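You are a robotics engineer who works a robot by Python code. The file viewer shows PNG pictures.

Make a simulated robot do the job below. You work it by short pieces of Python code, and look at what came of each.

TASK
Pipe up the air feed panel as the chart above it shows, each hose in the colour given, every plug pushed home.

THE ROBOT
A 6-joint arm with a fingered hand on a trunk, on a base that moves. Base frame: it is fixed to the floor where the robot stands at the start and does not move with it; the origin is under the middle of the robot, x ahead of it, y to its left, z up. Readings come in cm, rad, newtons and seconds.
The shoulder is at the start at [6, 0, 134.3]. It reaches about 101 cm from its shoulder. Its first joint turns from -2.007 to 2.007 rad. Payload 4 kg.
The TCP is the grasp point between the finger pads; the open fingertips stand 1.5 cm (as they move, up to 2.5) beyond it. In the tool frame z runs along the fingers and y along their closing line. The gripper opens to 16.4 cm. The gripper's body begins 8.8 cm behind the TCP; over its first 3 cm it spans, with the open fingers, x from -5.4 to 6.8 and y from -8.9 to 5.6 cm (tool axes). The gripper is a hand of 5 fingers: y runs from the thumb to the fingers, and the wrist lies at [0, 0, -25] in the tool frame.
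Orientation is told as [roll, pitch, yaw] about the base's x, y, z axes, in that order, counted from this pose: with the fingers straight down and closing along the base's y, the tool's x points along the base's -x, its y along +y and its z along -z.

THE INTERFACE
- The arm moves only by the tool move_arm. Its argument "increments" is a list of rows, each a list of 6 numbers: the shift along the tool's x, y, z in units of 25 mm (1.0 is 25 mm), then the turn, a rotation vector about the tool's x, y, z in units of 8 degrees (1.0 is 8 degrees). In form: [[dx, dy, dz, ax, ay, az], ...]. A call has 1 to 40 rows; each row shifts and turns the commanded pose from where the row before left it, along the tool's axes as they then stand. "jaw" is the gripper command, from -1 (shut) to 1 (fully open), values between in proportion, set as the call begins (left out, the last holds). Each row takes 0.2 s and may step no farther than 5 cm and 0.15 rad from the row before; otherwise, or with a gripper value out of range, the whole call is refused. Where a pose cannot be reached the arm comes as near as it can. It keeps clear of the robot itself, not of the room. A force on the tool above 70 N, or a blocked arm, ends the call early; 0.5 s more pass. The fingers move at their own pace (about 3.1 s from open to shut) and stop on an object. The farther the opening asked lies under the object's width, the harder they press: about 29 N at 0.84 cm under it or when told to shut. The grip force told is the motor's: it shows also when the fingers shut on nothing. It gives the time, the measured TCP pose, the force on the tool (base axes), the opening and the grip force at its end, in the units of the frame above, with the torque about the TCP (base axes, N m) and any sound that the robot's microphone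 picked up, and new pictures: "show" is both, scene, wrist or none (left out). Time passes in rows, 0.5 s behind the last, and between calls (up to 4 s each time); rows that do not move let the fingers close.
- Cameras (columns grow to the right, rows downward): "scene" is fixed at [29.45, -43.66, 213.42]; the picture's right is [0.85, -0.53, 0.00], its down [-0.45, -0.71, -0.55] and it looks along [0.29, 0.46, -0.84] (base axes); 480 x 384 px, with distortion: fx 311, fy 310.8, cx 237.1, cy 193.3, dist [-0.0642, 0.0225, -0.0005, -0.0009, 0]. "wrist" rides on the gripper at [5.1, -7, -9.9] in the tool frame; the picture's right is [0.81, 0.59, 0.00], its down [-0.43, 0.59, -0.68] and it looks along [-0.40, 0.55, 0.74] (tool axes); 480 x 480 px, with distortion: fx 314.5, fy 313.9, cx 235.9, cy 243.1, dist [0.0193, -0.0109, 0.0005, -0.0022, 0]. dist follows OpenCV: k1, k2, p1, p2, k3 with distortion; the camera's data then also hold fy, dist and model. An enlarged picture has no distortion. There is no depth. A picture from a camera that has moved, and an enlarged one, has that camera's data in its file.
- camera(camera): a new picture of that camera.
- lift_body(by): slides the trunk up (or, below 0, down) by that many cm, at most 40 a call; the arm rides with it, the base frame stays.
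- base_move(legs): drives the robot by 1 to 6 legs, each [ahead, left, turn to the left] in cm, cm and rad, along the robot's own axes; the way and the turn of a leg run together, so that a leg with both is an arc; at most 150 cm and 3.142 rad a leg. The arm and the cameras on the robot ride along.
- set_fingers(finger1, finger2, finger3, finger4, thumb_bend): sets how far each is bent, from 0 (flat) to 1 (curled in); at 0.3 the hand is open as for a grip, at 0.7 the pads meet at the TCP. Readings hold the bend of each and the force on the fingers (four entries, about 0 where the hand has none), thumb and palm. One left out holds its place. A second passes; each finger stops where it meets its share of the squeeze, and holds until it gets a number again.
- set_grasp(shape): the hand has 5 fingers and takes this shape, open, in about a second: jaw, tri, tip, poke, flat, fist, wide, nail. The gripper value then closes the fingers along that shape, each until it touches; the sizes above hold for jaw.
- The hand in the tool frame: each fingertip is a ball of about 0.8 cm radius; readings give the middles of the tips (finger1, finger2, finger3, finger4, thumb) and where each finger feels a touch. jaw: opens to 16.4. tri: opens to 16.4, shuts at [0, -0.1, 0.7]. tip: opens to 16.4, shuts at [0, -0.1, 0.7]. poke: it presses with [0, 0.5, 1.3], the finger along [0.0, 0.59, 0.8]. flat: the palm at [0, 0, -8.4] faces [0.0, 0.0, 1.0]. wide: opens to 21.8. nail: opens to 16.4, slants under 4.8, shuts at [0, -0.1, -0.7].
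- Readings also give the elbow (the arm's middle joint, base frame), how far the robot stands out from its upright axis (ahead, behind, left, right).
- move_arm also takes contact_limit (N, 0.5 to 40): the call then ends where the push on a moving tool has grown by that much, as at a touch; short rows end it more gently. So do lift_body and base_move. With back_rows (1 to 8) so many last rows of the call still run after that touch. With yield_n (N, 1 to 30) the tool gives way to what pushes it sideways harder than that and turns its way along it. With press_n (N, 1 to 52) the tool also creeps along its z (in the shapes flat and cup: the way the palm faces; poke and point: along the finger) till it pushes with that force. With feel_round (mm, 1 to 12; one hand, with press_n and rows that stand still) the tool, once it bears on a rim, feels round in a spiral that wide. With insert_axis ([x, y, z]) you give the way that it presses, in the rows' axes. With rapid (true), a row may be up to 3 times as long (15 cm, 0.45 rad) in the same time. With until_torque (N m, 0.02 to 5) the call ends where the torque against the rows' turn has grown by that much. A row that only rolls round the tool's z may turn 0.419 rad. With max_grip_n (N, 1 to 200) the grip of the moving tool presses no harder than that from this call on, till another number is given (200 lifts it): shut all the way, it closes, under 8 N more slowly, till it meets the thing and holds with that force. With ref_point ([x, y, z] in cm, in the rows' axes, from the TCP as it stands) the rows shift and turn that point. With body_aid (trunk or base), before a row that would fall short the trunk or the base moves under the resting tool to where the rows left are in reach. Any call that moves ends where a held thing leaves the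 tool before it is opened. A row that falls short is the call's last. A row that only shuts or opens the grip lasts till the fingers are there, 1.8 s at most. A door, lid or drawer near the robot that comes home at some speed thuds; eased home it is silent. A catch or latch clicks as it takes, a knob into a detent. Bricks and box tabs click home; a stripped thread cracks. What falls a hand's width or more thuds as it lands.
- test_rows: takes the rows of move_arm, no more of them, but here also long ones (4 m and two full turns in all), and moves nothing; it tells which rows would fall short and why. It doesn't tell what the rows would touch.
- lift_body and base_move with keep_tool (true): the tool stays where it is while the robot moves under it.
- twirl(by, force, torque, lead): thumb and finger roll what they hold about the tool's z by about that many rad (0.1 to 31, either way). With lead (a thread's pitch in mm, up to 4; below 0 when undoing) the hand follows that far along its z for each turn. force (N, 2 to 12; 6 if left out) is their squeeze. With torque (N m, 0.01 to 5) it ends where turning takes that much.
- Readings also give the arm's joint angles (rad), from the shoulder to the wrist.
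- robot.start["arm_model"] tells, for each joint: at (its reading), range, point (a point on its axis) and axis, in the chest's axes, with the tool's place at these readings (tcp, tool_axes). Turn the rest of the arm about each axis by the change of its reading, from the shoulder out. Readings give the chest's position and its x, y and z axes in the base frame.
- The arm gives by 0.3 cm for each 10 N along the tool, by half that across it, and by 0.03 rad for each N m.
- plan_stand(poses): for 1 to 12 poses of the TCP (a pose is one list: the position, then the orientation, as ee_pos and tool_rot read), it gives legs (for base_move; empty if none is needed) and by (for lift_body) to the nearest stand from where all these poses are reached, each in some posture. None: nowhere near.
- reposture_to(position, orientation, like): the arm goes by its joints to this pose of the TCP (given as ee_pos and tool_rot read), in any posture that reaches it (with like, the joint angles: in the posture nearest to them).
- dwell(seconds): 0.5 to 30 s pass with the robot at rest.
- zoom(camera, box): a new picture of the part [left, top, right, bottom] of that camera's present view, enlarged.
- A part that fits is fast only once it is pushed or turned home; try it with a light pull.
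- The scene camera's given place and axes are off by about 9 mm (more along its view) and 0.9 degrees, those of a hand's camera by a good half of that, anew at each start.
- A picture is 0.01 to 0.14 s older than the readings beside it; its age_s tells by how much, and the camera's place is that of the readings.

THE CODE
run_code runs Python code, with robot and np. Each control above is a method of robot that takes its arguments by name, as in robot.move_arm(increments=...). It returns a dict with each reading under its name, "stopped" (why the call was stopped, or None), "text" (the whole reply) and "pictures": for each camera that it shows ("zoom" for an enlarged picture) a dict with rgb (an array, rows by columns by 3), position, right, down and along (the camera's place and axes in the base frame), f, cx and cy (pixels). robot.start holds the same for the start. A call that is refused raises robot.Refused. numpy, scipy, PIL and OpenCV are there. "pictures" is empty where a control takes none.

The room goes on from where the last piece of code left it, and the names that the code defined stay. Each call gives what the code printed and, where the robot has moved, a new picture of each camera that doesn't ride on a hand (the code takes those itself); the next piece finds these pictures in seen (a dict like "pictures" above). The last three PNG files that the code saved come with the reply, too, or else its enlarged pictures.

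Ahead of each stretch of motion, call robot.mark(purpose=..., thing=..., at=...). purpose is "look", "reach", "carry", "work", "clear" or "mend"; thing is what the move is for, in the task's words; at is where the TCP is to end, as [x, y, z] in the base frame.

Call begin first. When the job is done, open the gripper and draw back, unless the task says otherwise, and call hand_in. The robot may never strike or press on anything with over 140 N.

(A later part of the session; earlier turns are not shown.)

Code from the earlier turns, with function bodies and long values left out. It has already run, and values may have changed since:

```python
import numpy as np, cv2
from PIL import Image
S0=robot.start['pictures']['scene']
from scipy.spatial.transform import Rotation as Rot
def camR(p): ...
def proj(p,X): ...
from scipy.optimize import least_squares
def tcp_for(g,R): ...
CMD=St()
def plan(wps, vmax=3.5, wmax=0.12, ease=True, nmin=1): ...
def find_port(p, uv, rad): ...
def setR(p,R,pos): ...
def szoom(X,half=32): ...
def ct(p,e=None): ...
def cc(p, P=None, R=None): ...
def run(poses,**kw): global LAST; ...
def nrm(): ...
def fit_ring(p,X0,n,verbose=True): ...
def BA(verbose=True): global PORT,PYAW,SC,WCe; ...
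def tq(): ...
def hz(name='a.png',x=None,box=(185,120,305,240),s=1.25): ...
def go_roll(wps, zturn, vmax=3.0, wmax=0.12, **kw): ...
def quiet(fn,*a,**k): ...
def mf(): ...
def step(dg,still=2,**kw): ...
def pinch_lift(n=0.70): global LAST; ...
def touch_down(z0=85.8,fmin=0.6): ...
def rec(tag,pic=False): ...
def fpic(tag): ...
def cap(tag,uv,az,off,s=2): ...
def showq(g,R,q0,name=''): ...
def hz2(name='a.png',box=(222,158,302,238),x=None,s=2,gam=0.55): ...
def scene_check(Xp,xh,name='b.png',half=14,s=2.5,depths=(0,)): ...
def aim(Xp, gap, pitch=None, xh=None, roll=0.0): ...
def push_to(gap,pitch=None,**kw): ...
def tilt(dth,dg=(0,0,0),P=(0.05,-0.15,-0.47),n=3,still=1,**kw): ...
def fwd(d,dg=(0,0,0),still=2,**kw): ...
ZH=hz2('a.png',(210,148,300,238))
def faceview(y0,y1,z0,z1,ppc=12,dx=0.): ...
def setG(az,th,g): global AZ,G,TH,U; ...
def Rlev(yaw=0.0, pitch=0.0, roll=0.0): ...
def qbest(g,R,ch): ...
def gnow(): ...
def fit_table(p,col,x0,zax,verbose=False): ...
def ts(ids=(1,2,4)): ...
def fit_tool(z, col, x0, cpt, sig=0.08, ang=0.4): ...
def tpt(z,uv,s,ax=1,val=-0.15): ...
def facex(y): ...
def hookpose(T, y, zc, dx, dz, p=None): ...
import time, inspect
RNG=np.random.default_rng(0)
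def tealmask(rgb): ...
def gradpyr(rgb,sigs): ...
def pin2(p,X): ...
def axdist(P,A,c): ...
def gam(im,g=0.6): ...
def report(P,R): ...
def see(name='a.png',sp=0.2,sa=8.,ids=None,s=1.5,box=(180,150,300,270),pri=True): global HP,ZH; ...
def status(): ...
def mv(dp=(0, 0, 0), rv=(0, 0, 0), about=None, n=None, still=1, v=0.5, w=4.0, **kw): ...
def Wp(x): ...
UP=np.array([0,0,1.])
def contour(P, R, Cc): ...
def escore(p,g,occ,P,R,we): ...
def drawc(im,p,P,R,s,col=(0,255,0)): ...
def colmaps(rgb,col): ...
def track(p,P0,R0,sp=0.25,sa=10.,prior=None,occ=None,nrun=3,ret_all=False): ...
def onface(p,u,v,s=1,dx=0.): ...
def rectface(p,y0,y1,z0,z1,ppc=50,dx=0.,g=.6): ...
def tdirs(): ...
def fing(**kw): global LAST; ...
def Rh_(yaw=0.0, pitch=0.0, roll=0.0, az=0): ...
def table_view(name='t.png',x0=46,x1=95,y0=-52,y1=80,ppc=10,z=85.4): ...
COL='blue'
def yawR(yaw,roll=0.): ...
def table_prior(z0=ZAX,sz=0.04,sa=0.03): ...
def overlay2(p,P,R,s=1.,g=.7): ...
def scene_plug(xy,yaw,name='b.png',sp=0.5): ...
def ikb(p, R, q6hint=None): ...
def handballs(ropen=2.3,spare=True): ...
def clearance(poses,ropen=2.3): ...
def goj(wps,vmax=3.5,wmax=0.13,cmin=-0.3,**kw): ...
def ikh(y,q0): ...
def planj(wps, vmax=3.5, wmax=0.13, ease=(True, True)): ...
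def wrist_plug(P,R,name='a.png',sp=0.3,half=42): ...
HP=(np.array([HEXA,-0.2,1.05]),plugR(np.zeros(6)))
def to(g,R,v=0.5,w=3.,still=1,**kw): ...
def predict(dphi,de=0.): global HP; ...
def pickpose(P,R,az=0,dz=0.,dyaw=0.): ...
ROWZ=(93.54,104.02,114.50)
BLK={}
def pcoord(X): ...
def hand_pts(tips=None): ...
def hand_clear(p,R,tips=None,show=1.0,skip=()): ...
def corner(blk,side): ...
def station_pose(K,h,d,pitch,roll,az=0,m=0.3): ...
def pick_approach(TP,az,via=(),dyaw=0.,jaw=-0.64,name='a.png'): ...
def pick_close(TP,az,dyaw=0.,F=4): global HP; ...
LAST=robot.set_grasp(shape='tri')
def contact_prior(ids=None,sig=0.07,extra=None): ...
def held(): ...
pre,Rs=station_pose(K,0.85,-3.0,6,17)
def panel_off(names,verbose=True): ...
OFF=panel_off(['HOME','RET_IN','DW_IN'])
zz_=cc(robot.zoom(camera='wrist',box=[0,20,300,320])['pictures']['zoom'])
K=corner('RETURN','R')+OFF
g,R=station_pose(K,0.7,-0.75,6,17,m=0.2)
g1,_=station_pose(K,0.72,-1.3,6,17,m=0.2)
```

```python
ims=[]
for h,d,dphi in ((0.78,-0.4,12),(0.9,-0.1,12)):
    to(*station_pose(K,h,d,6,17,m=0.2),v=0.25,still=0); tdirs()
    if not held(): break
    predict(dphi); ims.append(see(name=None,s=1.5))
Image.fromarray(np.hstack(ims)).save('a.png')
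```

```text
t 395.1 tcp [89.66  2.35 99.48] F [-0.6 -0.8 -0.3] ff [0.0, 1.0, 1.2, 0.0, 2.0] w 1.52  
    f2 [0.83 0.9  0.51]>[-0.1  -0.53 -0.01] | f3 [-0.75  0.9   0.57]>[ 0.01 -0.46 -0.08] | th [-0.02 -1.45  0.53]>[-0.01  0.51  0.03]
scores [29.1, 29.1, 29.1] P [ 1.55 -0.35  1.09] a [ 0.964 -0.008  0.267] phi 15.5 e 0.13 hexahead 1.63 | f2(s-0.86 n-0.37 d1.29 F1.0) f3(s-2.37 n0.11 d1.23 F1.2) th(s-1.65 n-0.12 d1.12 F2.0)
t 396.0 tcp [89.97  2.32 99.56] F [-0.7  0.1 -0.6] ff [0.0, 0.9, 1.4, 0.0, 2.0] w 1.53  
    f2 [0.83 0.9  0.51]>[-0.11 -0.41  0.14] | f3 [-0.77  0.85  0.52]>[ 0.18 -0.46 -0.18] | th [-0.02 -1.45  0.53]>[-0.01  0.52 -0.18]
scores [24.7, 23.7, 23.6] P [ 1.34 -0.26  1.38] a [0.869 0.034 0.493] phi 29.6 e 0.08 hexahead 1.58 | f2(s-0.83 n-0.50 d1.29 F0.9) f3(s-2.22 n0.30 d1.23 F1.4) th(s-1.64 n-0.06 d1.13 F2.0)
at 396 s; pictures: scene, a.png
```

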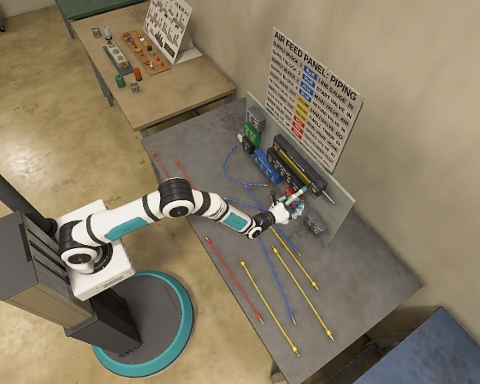

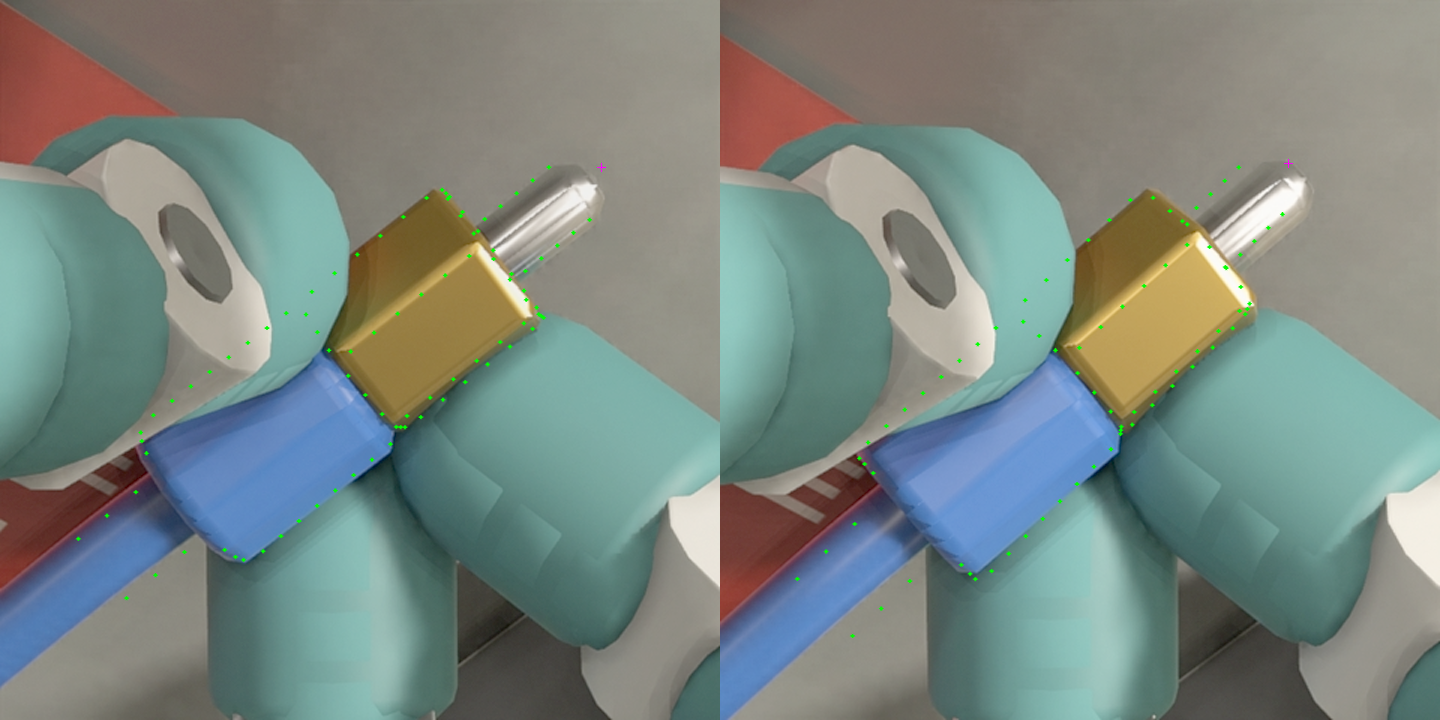

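```python
H0=HP; im1=see(name=None,s=1.6,pri=False,sp=0.3); 
zs=szoom(gnow(),12); im=cv2.resize(zs['rgb'],None,fx=2,fy=2,interpolation=cv2.INTER_CUBIC); zs['position']=zs['position']+OFF
drawc(im,zs,Wp(HP[0]),CMD.R@HP[1],2); Image.fromarray(np.hstack([im1,gam(im,.8)])).save('a.png'); print(LAST['text'])
```

```text
scores [38.8, 37.8, 37.5] P [ 1.53 -0.46  1.09] a [0.912 0.001 0.411] phi 24.3 e -0.11 hexahead 1.62 | f2(s-0.88 n-0.24 d1.38 F0.9) f3(s-2.33 n0.43 d1.38 F1.4) th(s-1.65 n0.13 d1.00 F2.0)
clock: 396.0
ee_pos: [89.98, 2.19, 99.51]
tool_rot: [-1.217, 1.257, 1.915]
wrist_force: [-0.7, 0.1, -0.6]
torque: [0.02, -0.01, 0.0]
grip_width: 1.53
gripper_force: 4.6
shape: tri
bend: [0.21, 0.69, 0.69, 0.17, 0.66]
finger forces: [0.0, 0.9, 1.4, 0.0, 2.0, 0.0]
fingertips: [[9.52, -3.18, 0.18], [0.83, 0.9, 0.51], [-0.77, 0.85, 0.52], [-10.04, -3.19, -0.02], [-0.02, -1.45, 0.53]]
touch: [-, [0.72, 0.49, 0.65], [-0.59, 0.39, 0.34], -, [-0.03, -0.93, 0.35]]
joint angles: [0.276, 1.101, 0.0, 1.471, -0.356, -0.925, 2.058]
elbow: [40.88, 8.88, 134.42]
joints allow a turn about the tool's z of: [0.873, -5.061]
trunk travel left (down, up): [-74.6, 24.4]
robot x, y, heading: [2.71, 18.02, -0.0]
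stands out: [89.4, 34.8, 31.0, 31.3]
chest position: [3.04, 17.99, 121.78]
chest axes: [[1.0, 0.0006, -0.0021], [-0.0006, 1.0, -0.0002], [0.0021, 0.0002, 1.0]]
at 396 s; pictures: a.png
```

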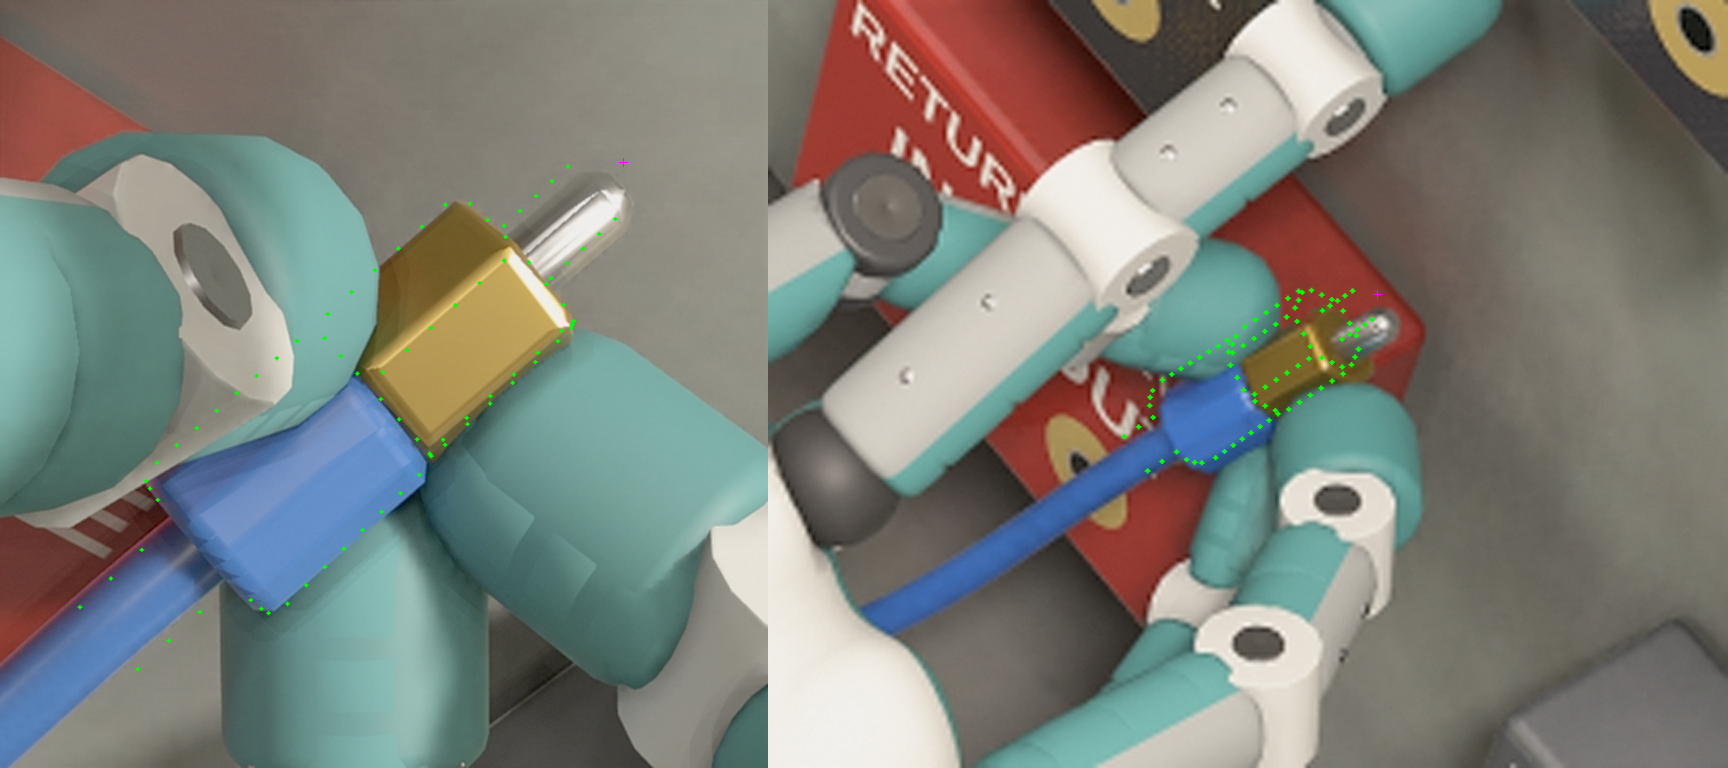

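```python
def contact_prior(ids=None,sig=0.12,extra=None):
    Tt=np.array(LAST['fingertips']); F=LAST['finger forces']; ids=[i for i in (1,2,4) if F[i]>0.3] if ids is None else ids; tt=LAST.get('touch') or [None]*5
    def f(P,R):
        e=0; A=R[:,:,0]; D={i:axdist(P,A,Tt[i]) for i in (1,2,4)}; ins=[i for i in ids if i!=4]
        for i,(d,s) in D.items():
            e=e+(np.minimum(d-1.1,0)/.07)**2*((s<0)&(s>-2.97))
            if i in ids:
                e=e+np.log1p(((d-1.3)/sig)**2)
                if tt[i] is not None:
                    u=np.array(tt[i])-Tt[i]; L=np.linalg.norm(u)
                    if 0.4<L<0.9:
                        v=(P+s[:,None]*A-Tt[i])/d[:,None]; e=e+0.7*np.log1p((np.linalg.norm(v-u/L,axis=1)/0.2)**2)
        if 4 in ids and ins: e=e+0.5*((sum(D[i][0] for i in ins)/len(ins)-D[4][0]-0.07)/0.08)**2
        return e
    return f
ims=[]
for h,d,dphi in ((1.0,0.1,9),(1.0,0.3,9)):
    to(*station_pose(K,h,d,6.5,17,m=0.2),v=0.25,still=0); tdirs()
    if not held(): break
    predict(dphi); ims.append(see(name=None,s=1.5))
Image.fromarray(np.hstack(ims)).save('a.png'); print(hand_clear(CMD.p-OFF,CMD.R))
```

```text
t 396.7 tcp [90.19  2.29 99.64] F [0.8 0.  0.2] ff [0.0, 1.0, 1.1, 0.0, 1.5] w 1.46  
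    f2 [0.92 0.9  0.62]>[-0.46 -0.25 -0.04] | f3 [-0.62  0.94  0.45]>[ 0.25 -0.36 -0.02] | th [ 0.   -1.33  0.52]>[ 0.06  0.42 -0.06]
scores [30.1, 30.1, 30.1] P [ 1.44 -0.33  1.38] a [ 0.902 -0.053  0.427] phi 25.3 e 0.19 hexahead 1.60 | f2(s-0.86 n-0.47 d1.28 F1.0) f3(s-2.32 n0.04 d1.15 F1.1) th(s-1.61 n-0.16 d1.10 F1.5)
t 397.3 tcp [90.39  2.29 99.62] F [0.3 0.7 1.9] ff [0.0, 1.5, 0.0, 0.0, 1.3] w 1.51  
    f2 [0.83 0.94 0.54]>[-0.43 -0.35  0.04] | f3 [-0.62  0.94  0.45]>None | th [ 0.   -1.33  0.52]>[-0.04  0.41 -0.15]
scores [34.3, 34.3, 34.3] P [ 1.23 -0.2   1.64] a [ 0.814 -0.028  0.58 ] phi 35.4 e 0.24 hexahead 1.61 | f2(s-0.99 n-0.66 d1.29 F1.5) f3(s-2.23 n0.11 d1.08 F0.0) th(s-1.62 n-0.20 d1.20 F1.3)
{'f3-RETURN': 0.19, 'th-RETURN': 0.49, 'f4-RETURN': 0.59, 'th-MAIN': 0.83}
at 397 s; pictures: scene, a.png
```

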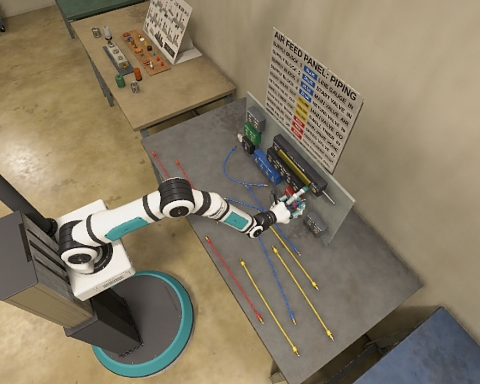

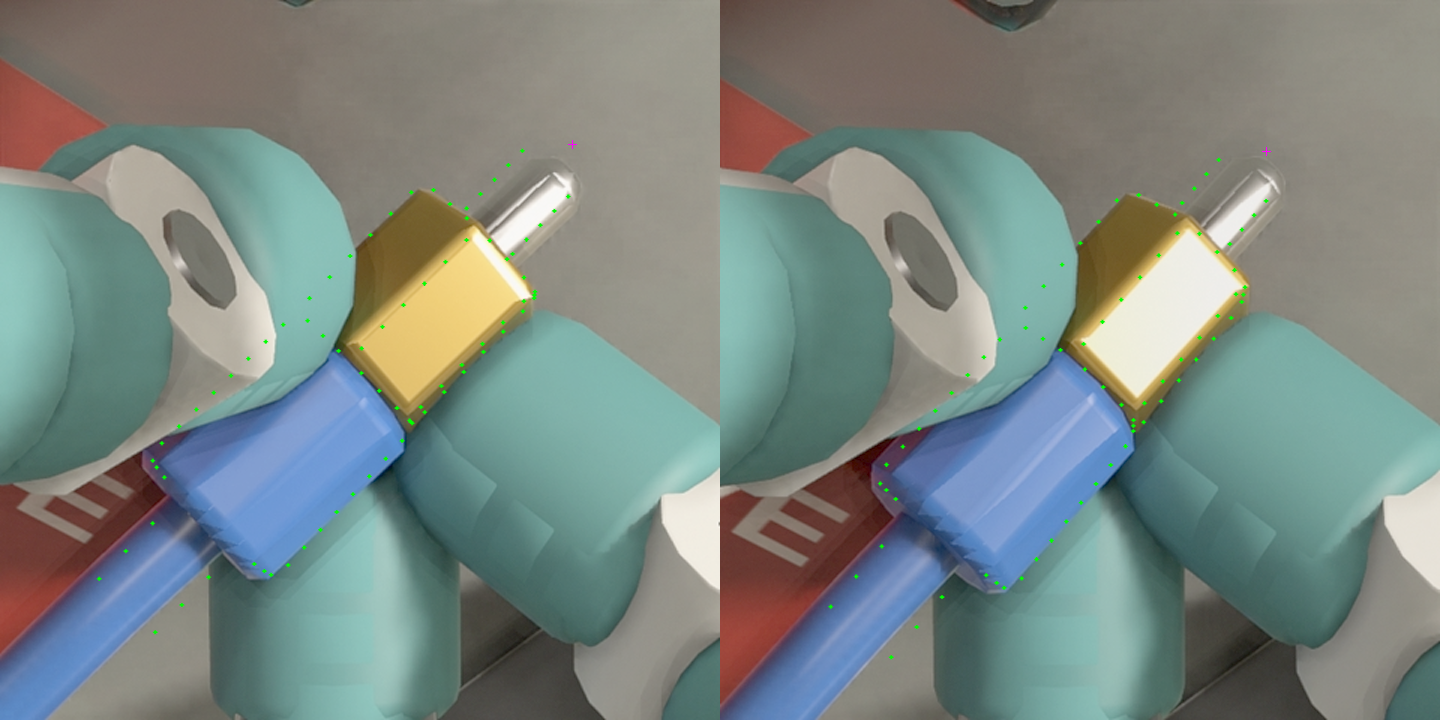

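```python
def scene_reg(names,verbose=True):
    # shift of the scene picture (in whole-picture pixels) that puts the stored ports on their rings
    out=[]
    for nm in names:
        z_=szoom(PORT[nm],10); uv=proj(z_,PORT[nm])[0]; b=find_port(z_,uv,2.0*z_['f']/((PORT[nm]-z_['position'])@z_['along']))
        if b is not None and b[3]: out.append((np.array(b[2])-uv)*S0['f']/z_['f'])
        if verbose: print(nm,None if b is None else ((np.array(b[2])-uv)*S0['f']/z_['f']).round(2),None if b is None else b[3],end=' | ')
    return np.median(out,0) if out else np.zeros(2)
SREG=scene_reg(['HOME','UP','RET_IN','DW_IN','DW_OUT','PULL','S4','AIR']); print(SREG)
def scene_tool(half=11):
    z_=szoom(gnow()-OFF,half); k=z_['f']/S0['f']; z_['cx']+=SREG[0]*k; z_['cy']+=SREG[1]*k
    return setR(z_,CMD.R.T@camR(z_),CMD.R.T@(np.array(z_['position'])+OFF-CMD.p))
def prep(p,P0):
    ppc=p['f']/((P0-p['position'])@p['along']); sg=[max(1.,k*ppc) for k in (0.14,0.07,0.035,0.015)]; gp_=gradpyr(p['rgb'],sg); cm_=colmaps(p['rgb'],COL)
    for i,s in enumerate(sg):
        bs=[cv2.GaussianBlur(m,(0,0),s) for m in cm_]; gp_[i]=gp_[i]+(np.stack([cv2.Sobel(b,cv2.CV_32F,a_,1-a_,ksize=3)/8*s*2.5 for b in bs for a_ in (1,0)],-1),)
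    return gp_,cv2.erode(tealmask(p['rgb']).astype(np.uint8),np.ones((7,7),np.uint8)).astype(np.float32)
def see2(name='a.png',sp=0.3,sa=8.,s=1.5,box=(180,150,300,270),wsc=0.7,pri=False,sreg=0.07):
    global HP,ZH,ZS
    ZH=ct(robot.zoom(camera='wrist',box=list(box))['pictures']['zoom']); ZS=scene_tool(); P0,R0=HP; (g1,o1),(g2,o2)=prep(ZH,P0),prep(ZS,P0); prior=contact_prior() if pri else None; Rs_=camR(ZS)
    def pose(y):
        R=R0@Rot.from_rotvec(y[:,3:6]*[0,1,1]).as_matrix()@Rot.from_rotvec(y[:,3:6]*[1,0,0]).as_matrix(); return P0-1.4*R0[:,0]+y[:,:3]+1.4*R[:,:,0],R
    def cem(mu,sd,k,we,n,first=240):
        Cv=np.diag(np.array(sd)**2)
        for it in range(n):
            y=RNG.multivariate_normal(mu,Cv,first if it==0 else 240); y[0]=mu; P,R=pose(y)
            s_=escore(ZH,g1[k],o1,P,R,we)+wsc*escore(ZS,g2[min(k,2)],o2,P+y[:,6:]@Rs_[:,:2].T,R,we)-0.5*((y[:,:3]/sp/2)**2).sum(1)-0.5*((y[:,4:6]/np.radians(sa)/2)**2).sum(1)-0.5*((y[:,6:]/sreg)**2).sum(1)
            if prior: s_=s_-prior(P,R)
            el=y[np.argsort(-s_)[:24]]; wv=np.linspace(1,.1,24);wv/=wv.sum(); d=el-mu; Cv=0.3*Cv+0.7*(d.T*wv)@d+1e-8*np.eye(8); mu=wv@el
        return mu,float(s_.max())
    sdv=lambda a,r,b,c:np.r_[[a]*3,np.radians([r,b,b]),c,c]
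    m1,_=cem(np.zeros(8),sdv(sp,20,sa,.05),0,0,7,800); m1,_=cem(m1,sdv(.1,15,4,.05),1,0.3,6); cand=[]
    for base,dr in ((m1,0),(m1,20),(m1,-20),(np.zeros(8),0)): cand.append(cem(base+np.r_[0,0,0,np.radians(dr),0,0,0,0],sdv(.08,6,3,.04),2,1.,8,500))
    cand.sort(key=lambda c:-c[1]); res=sorted([cem(mu,sdv(.035,3,1.5,.02),3,1.,10) for mu,_ in cand[:2]],key=lambda c:-c[1]); mu=res[0][0]; P,R=pose(mu[None]); HP=(P[0],R[0])
    print('scores',[round(r[1],1) for r in res],'sreg',mu[6:].round(2),end=' '); report(*HP); s2=s*480/ZS['rgb'].shape[0]
    im=np.hstack([overlay2(ZH,*HP,s,.6),overlay2(ZS,HP[0]+Rs_[:,:2]@mu[6:],HP[1],s2,.75)[:int(480*s),int(60*s):int(540*s)]])
    if name: Image.fromarray(im).save(name)
    return im
t0=time.time(); see2(); print(time.time()-t0)
```

```text
HOME [0.08 0.04] True | UP [0.1  0.04] True | RET_IN None None | DW_IN [0.06 0.01] True | DW_OUT [0.06 0.02] True | PULL [0.08 0.04] True | S4 [0.1  0.05] True | AIR [ 0.11 -0.  ] True | [0.084 0.037]
scores [69.2, 69.1] sreg [0.11 0.09] P [ 1.28 -0.23  1.4 ] a [0.782 0.056 0.621] phi 38.4 e -0.06 hexahead 1.51 | f2(s-0.82 n-0.39 d1.28 F1.5) f3(s-2.01 n0.44 d1.36 F0.0) th(s-1.60 n0.11 d1.02 F1.3)
5.787082195281982
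at 397 s; pictures: a.png
```

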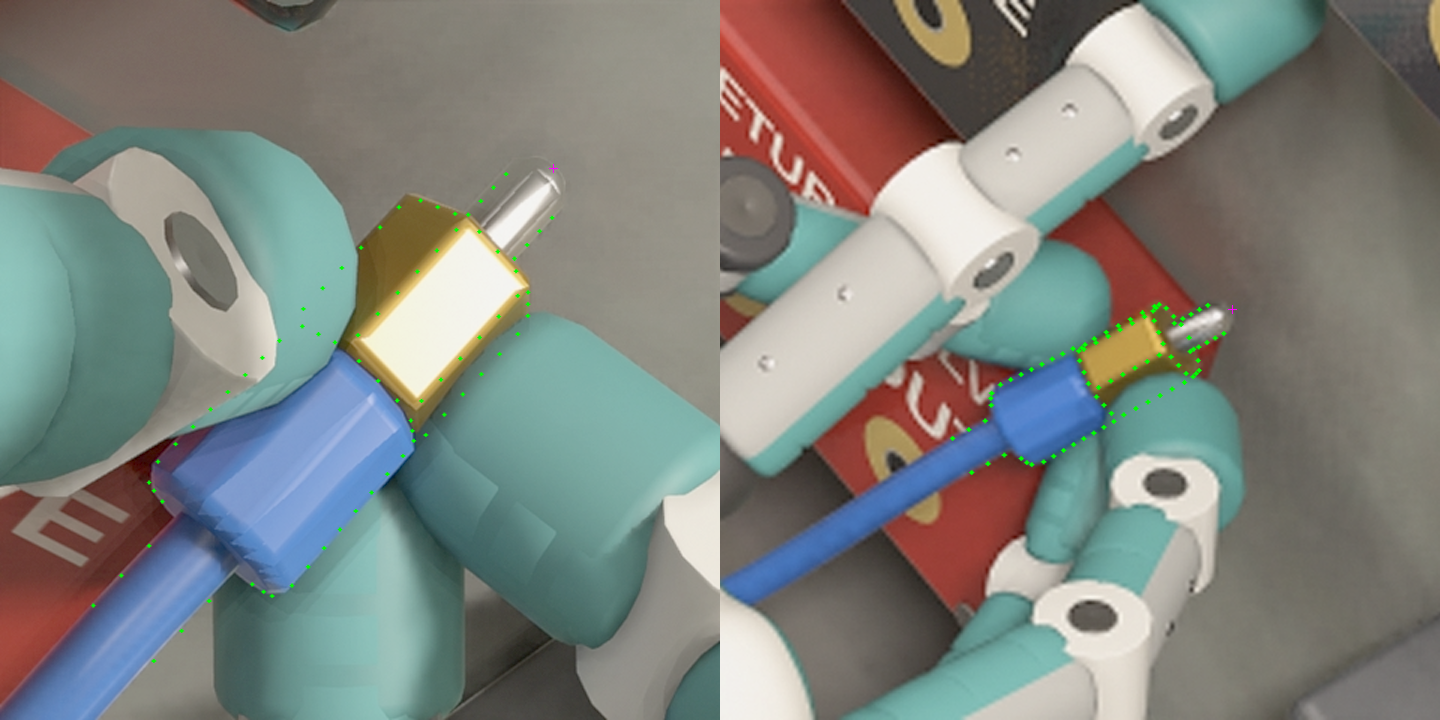

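```python
mv(n=1,still=0,max_grip_n=8); tdirs(); ims=[see2(name=None,s=1)]
if held():
    to(*station_pose(K,0.9,0.5,7,17,m=0.2),v=0.25,still=0); tdirs(); predict(9); ims.append(see2(name=None,s=1))
Image.fromarray(np.vstack(ims)).save('a.png'); print(hand_clear(CMD.p-OFF,CMD.R),LAST['gripper_force'])
```

```text
t 398.0 tcp [90.39  2.29 99.62] F [-0.5 -0.2  0. ] ff [0.0, 3.3, 2.8, 0.0, 3.8] w 1.36  
    f2 [0.69 0.93 0.44]>[-0.22 -0.32  0.18] | f3 [-0.63  0.79  0.56]>[ 0.28 -0.18 -0.22] | th [ 0.   -1.2   0.49]>[-0.07  0.26 -0.11]
scores [67.8, 67.7] sreg [0.08 0.1 ] P [ 1.31 -0.24  1.34] a [0.791 0.045 0.61 ] phi 37.6 e -0.12 hexahead 1.53 | f2(s-0.98 n-0.34 d1.27 F3.3) f3(s-1.96 n0.56 d1.26 F2.8) th(s-1.60 n0.12 d0.89 F3.8)
t 398.7 tcp [90.58  2.33 99.5 ] F [-0.8 -0.9  0.2] ff [0.1, 2.2, 0.0, 0.2, 1.8] w 1.35  
    f2 [0.69 0.93 0.44]>[-0.28 -0.3   0.18] | f3 [-0.75  0.75  0.48]>None | f4 [-9.42 -3.08  0.29]>[ 0.24 -0.11  0.62] | th [-0.02 -1.27  0.48]>[ 0.08  0.37 -0.12]
scores [69.4, 69.3] sreg [0.07 0.16] P [ 1.26 -0.26  1.45] a [0.719 0.043 0.694] phi 43.9 e -0.19 hexahead 1.61 | f2(s-1.06 n-0.33 d1.28 F2.2) f3(s-2.08 n0.70 d1.30 F0.0) th(s-1.64 n0.19 d0.96 F1.8)
{'f3-RETURN': -0.06, 'f4-RETURN': -0.04, 'th-RETURN': 0.34, 'f1-PLATE': 0.6, 'th-MAIN': 0.89, 'f2-RETURN': 0.99} 4.5
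at 399 s; pictures: scene, a.png
```

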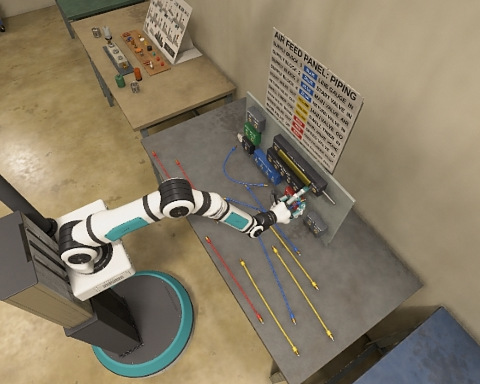

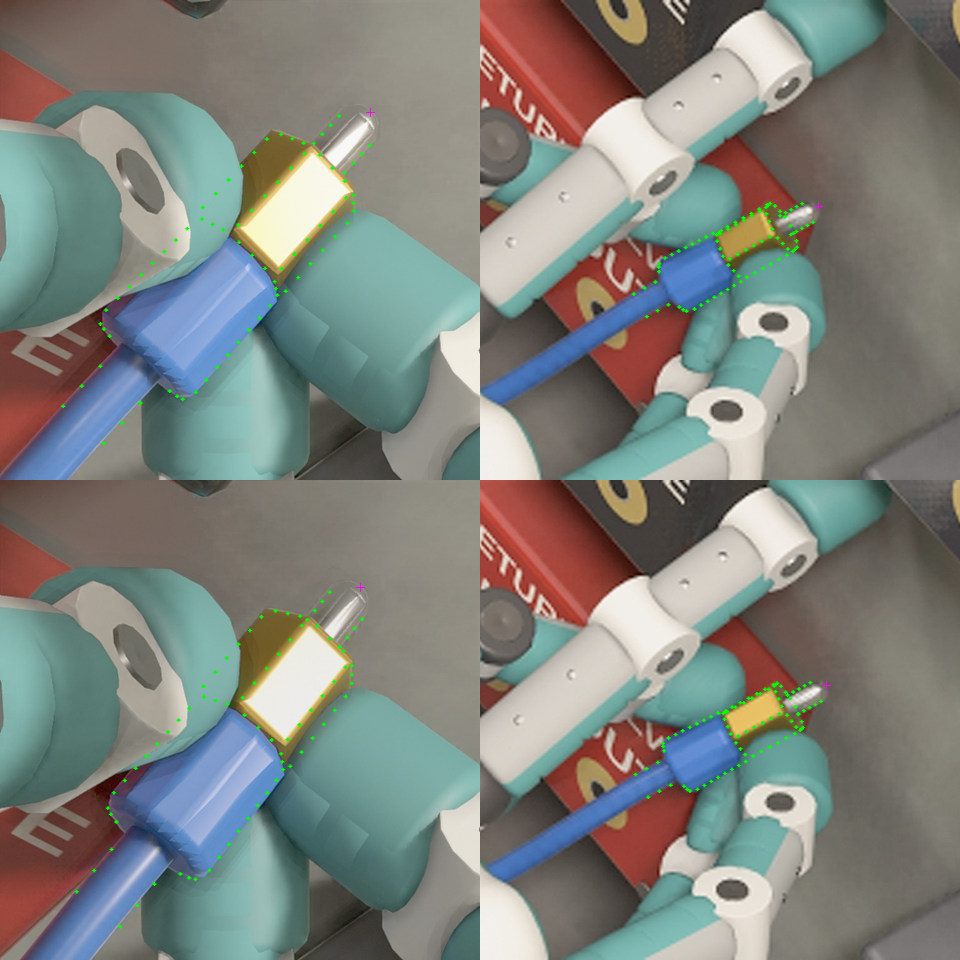

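```python
def fp(y,z,d): return np.array([facex(y),y,z])+OFF+d*nrm()
R1=Rh_(pitch=5,roll=12); R2=Rh_(pitch=4)
poses=plan([(gnow()-1.0*nrm()+0.2*UP,Rh_(pitch=6.5,roll=16)),(fp(4.2,99.8,-1.3),Rh_(pitch=5,roll=8)),(fp(6.0,99.95,-1.2),R2)],vmax=1.0,wmax=0.07,ease=False)
print([hand_clear(p-OFF,R,show=0.4) for p,R in poses])
quiet(run,poses,jaw=-0.93,max_grip_n=8); status(); tdirs(); print(LAST['gripper_force']); see2(); print('pin end',pcoord(Wp(HP[0]+HP[1][:,0])-OFF),hand_clear(CMD.p-OFF,CMD.R))
```

```text
[{'f3-RETURN': 0.12}, {'f3-RETURN': 0.38, 'f1-MAIN': 0.39}, {'f1-MAIN': -0.17}, {'f1-MAIN': -0.02}, {'f1-MAIN': 0.02}, {'f1-MAIN': 0.01}]
t 400.6 tcp [ 88.74   5.75 100.09] F [-0.7 -0.4  0.3] ff [0.9, 3.4, 2.8, 0.0, 3.1] w 1.23  
    f1 [ 9.03 -2.93  0.44]>[-0.06  0.01  0.75] | f2 [0.69 0.93 0.44]>[-0.29 -0.32  0.09] | f3 [-0.75  0.75  0.48]>[ 0.41 -0.18 -0.11] | th [ 0.03 -1.22  0.48]>[-0.05  0.42 -0.11]
6.9
scores [75.5, 75.1] sreg [0.07 0.13] P [ 1.26 -0.31  1.41] a [0.728 0.004 0.686] phi 43.3 e -0.17 hexahead 1.56 | f2(s-1.07 n-0.32 d1.29 F3.4) f3(s-2.10 n0.70 d1.28 F2.8) th(s-1.54 n0.16 d0.92 F3.1)
pin end [[  0.416   6.112 101.825]] {'f1-MAIN': -0.07, 'f3-RETURN': 0.73}
at 401 s; pictures: scene, a.png
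```

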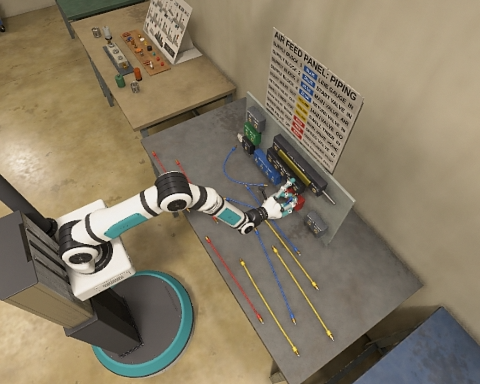

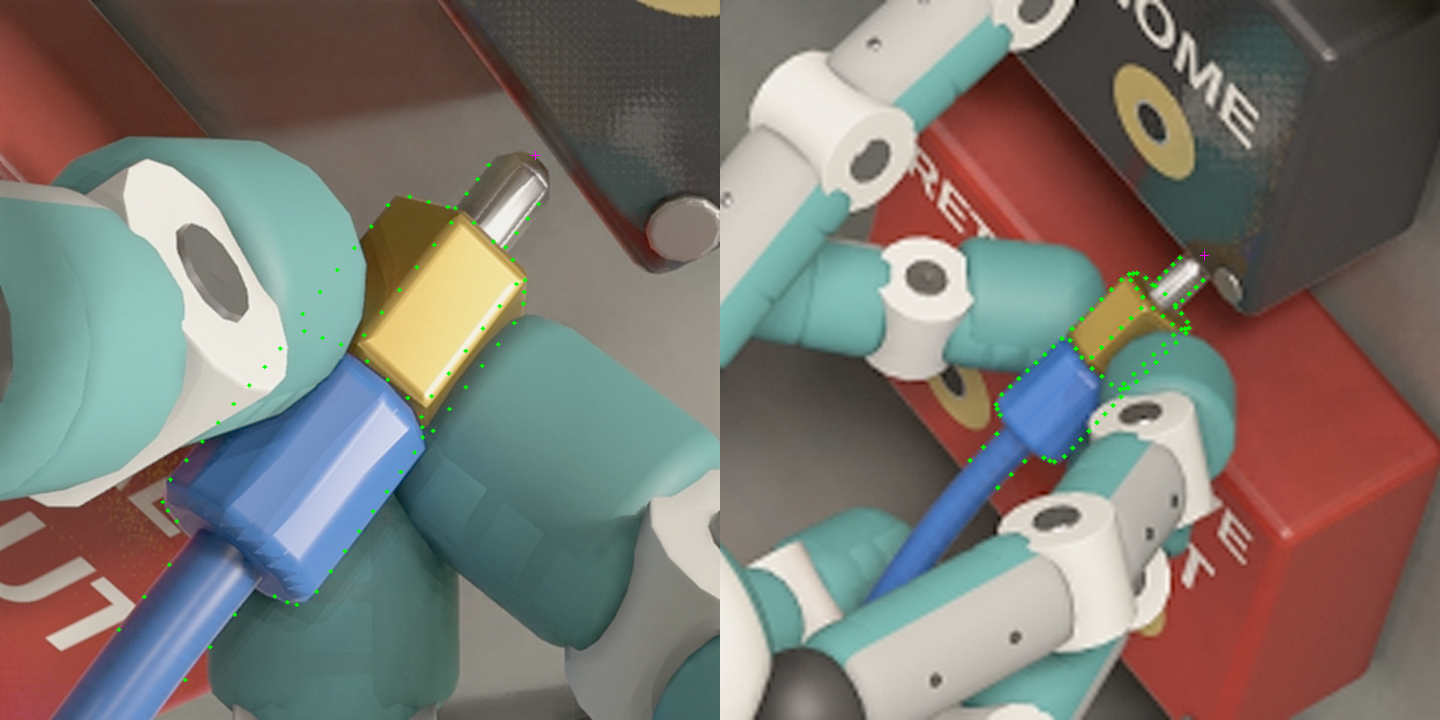

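```python
ims=[]
for z_,d,p_,dphi in ((100.5,-1.25,2,8),(100.95,-1.45,1.5,11)):
    to(fp(6.0,z_,d),Rh_(pitch=p_),v=0.3,still=0); tdirs()
    if not held(): break
    predict(dphi); ims.append(see2(name=None,s=1)); print('pin end',pcoord(Wp(HP[0]+HP[1][:,0])-OFF))
Image.fromarray(np.vstack(ims)).save('a.png')
```

```text
t 401.3 tcp [ 88.69   5.75 100.61] F [-0.2  0.5 -0.1] ff [0.1, 0.0, 0.0, 0.0, 1.4] w 1.18  
    f2 [0.67 0.87 0.48]>None | f3 [-0.64  0.7   0.53]>None | th [ 0.03 -1.22  0.48]>[0.11 0.33 0.05]
scores [70.3, 70.3] sreg [-0.03  0.06] P [ 0.91 -0.33  1.68] a [ 0.544 -0.019  0.839] phi 57.0 e -0.10 hexahead 1.48 | f2(s-1.16 n-0.45 d1.26 F0.0) f3(s-1.83 n0.68 d1.20 F0.0) th(s-1.47 n0.09 d0.92 F1.4)
pin end [[  0.696   6.157 101.888]]
t 402.2 tcp [ 88.49   5.74 101.06] F [ 0.2  0.1 -0.4] ff [0.0, 0.0, 0.0, 0.0, 1.6] w 1.18  
    f2 [0.67 0.87 0.48]>None | f3 [-0.64  0.7   0.53]>None | th [ 0.03 -1.22  0.48]>[0.09 0.37 0.03]
scores [64.6, 64.0] sreg [-0.03  0.09] P [ 0.65 -0.3   1.82] a [0.356 0.004 0.935] phi 69.2 e -0.11 hexahead 1.46 | f2(s-1.24 n-0.50 d1.28 F0.0) f3(s-1.65 n0.74 d1.25 F0.0) th(s-1.47 n0.10 d0.92 F1.6)
pin end [[  0.706   6.107 101.896]]
at 402 s; pictures: scene, a.png
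```

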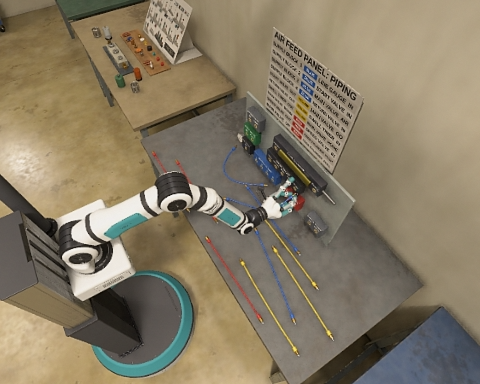

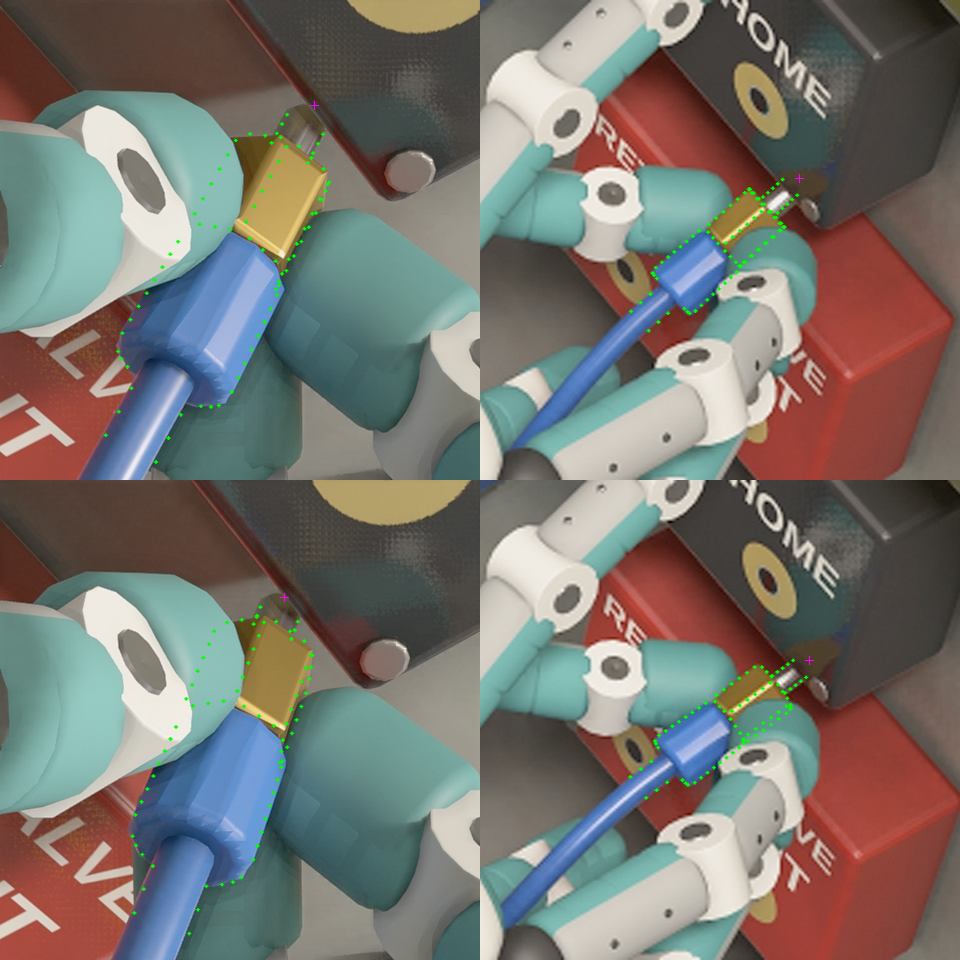

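```python
ims=[]
for z_,d,p_,dphi in ((101.45,-1.58,1.0,11),(101.85,-1.62,0.5,9)):
    to(fp(6.0,z_,d),Rh_(pitch=p_),v=0.3,still=0); tdirs()
    if not held(): break
    predict(dphi); ims.append(see2(name=None,s=1)); print('pin end',pcoord(Wp(HP[0]+HP[1][:,0])-OFF),LAST['gripper_force'])
Image.fromarray(np.vstack(ims)).save('a.png'); print(LAST['text'])
```

```text
t 403.1 tcp [ 88.36   5.74 101.55] F [-0.3 -0.1 -2.2] ff [0.0, 0.1, 2.6, 0.0, 2.5] w 1.16  
    f2 [0.67 0.87 0.48]>None | f3 [-0.64  0.7   0.53]>[ 0.48 -0.34 -0.07] | th [ 0.02 -1.14  0.56]>[ 0.06  0.31 -0.08]
scores [63.9, 63.9] sreg [-0.03  0.07] P [ 0.3  -0.19  1.92] a [ 0.143 -0.015  0.99 ] phi 81.7 e -0.08 hexahead 1.42 | f2(s-1.39 n-0.57 d1.19 F0.1) f3(s-1.53 n0.73 d1.14 F2.6) th(s-1.37 n0.08 d0.97 F2.5)
pin end [[  0.72    6.018 101.852]] 5.4
t 408.0 tcp [ 88.32   5.74 101.95] F [ 0.  -0.1 -2.2] ff [0.0, 1.7, 2.5, 0.1, 2.7] w 1.16  
    f2 [0.63 0.77 0.48]>[-0.31 -0.27  0.01] | f3 [-0.76  0.84  0.6 ]>[ 0.46 -0.4   0.02] | th [ 0.02 -1.14  0.56]>[ 0.04  0.33 -0.09]
scores [54.9, 54.7] sreg [-0.06  0.1 ] P [ 0.03 -0.12  1.97] a [-0.012 -0.021  1.   ] phi 88.6 e -0.07 hexahead 1.41 | f2(s-1.51 n-0.58 d1.04 F1.7) f3(s-1.38 n0.81 d1.23 F2.5) th(s-1.38 n0.03 d1.05 F2.7)
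pin end [[  0.725   5.95  101.849]] 5.3
clock: 408.0
ee_pos: [88.35, 5.73, 101.74]
tool_rot: [0.156, 1.558, -2.974]
wrist_force: [0.0, -0.1, -2.2]
torque: [-0.02, 0.0, -0.01]
grip_width: 1.16
gripper_force: 5.3
shape: tri
bend: [0.26, 0.7, 0.69, 0.26, 0.67]
finger forces: [0.0, 1.7, 2.5, 0.1, 2.7, 0.0]
fingertips: [[9.02, -2.9, 0.51], [0.63, 0.77, 0.48], [-0.76, 0.84, 0.6], [-9.09, -2.92, 0.41], [0.02, -1.14, 0.56]]
touch: [-, [0.32, 0.5, 0.49], [-0.3, 0.44, 0.62], -, [0.06, -0.81, 0.47]]
joint angles: [0.227, 1.061, 0.0, 1.574, -0.272, -1.07, 1.7]
elbow: [40.7, 10.3, 135.69]
joints allow a turn about the tool's z of: [1.222, -4.712]
trunk travel left (down, up): [-74.6, 24.4]
robot x, y, heading: [2.71, 18.02, -0.0]
stands out: [87.2, 34.8, 31.0, 31.3]
chest position: [3.07, 18.0, 121.78]
chest axes: [[1.0, 0.0006, -0.0024], [-0.0006, 1.0, -0.0003], [0.0024, 0.0003, 1.0]]
at 408 s; pictures: scene, a.png
```

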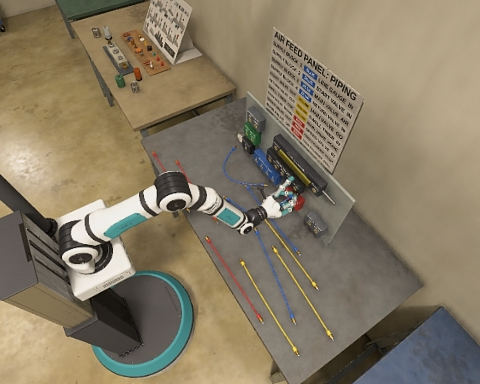

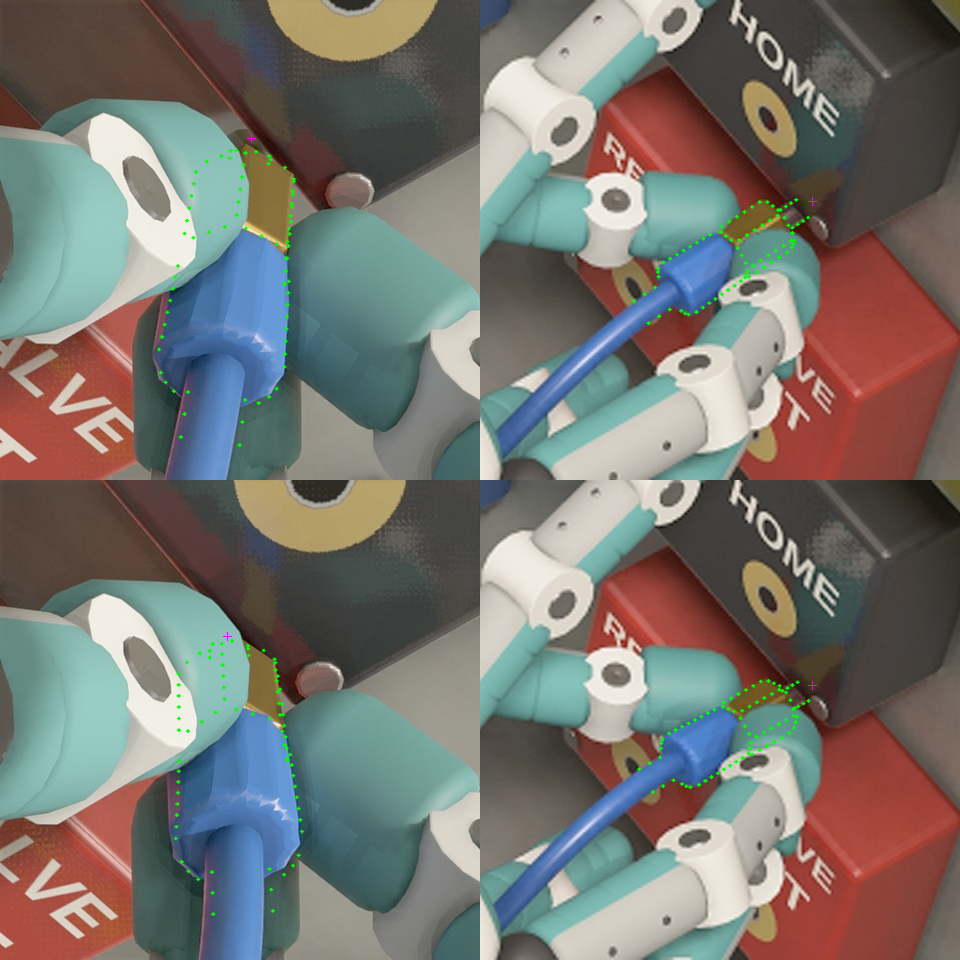

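```python
robot.mark(purpose='carry',thing='blue hose plug',at=[86,21.6,93.5])
mv(n=1,still=1,jaw=-1,max_grip_n=16); tdirs(); print(LAST['fingertips'],LAST['gripper_force'])
if held():
    mv([-0.5,0,-0.2],n=1,still=0); mv([-1.5,0,0],n=2,still=0); tdirs(); print(LAST['fingertips'],LAST['gripper_force']); see2()
```

```text
t 408.7 tcp [ 88.32   5.74 101.95] F [-0.  -0.  -2.1] ff [0.0, 5.7, 5.5, 0.0, 7.8] w 1.12  
    f2 [0.63 0.77 0.48]>[-0.31 -0.36 -0.02] | f3 [-0.77  0.82  0.49]>[ 0.41 -0.43  0.  ] | th [ 0.02 -1.14  0.56]>[-0.04  0.32  0.01]
[[9.01, -2.85, 0.47], [0.63, 0.77, 0.48], [-0.77, 0.82, 0.49], [-9.06, -2.91, 0.46], [0.02, -1.14, 0.56]] 11.6
t 409.4 tcp [ 87.82   5.74 101.75] F [ 0.1  0.  -0.3] ff [0.0, 6.3, 5.1, 0.1, 8.1] w 1.11  
t 410.3 tcp [ 86.32   5.74 101.75] F [ 0.  -0.4 -0.9] ff [0.0, 6.2, 5.0, 0.0, 8.1] w 1.11  
    f2 [0.63 0.77 0.48]>[-0.17 -0.24 -0.01] | f3 [-0.68  0.77  0.46]>[ 0.4  -0.38  0.12] | th [ 0.02 -1.14  0.56]>[ 0.03  0.35 -0.07]
[[9.01, -2.85, 0.47], [0.63, 0.77, 0.48], [-0.68, 0.77, 0.46], [-9.06, -2.91, 0.46], [0.02, -1.14, 0.56]] 11.7
scores [52.9, 52.9] sreg [-0.03  0.1 ] P [ 0.08 -0.16  1.93] a [ 0.016 -0.006  1.   ] phi 89.0 e -0.07 hexahead 1.42 | f2(s-1.45 n-0.57 d1.08 F6.2) f3(s-1.49 n0.74 d1.18 F5.0) th(s-1.37 n0.04 d0.99 F8.1)
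at 410 s; pictures: scene, a.png
```

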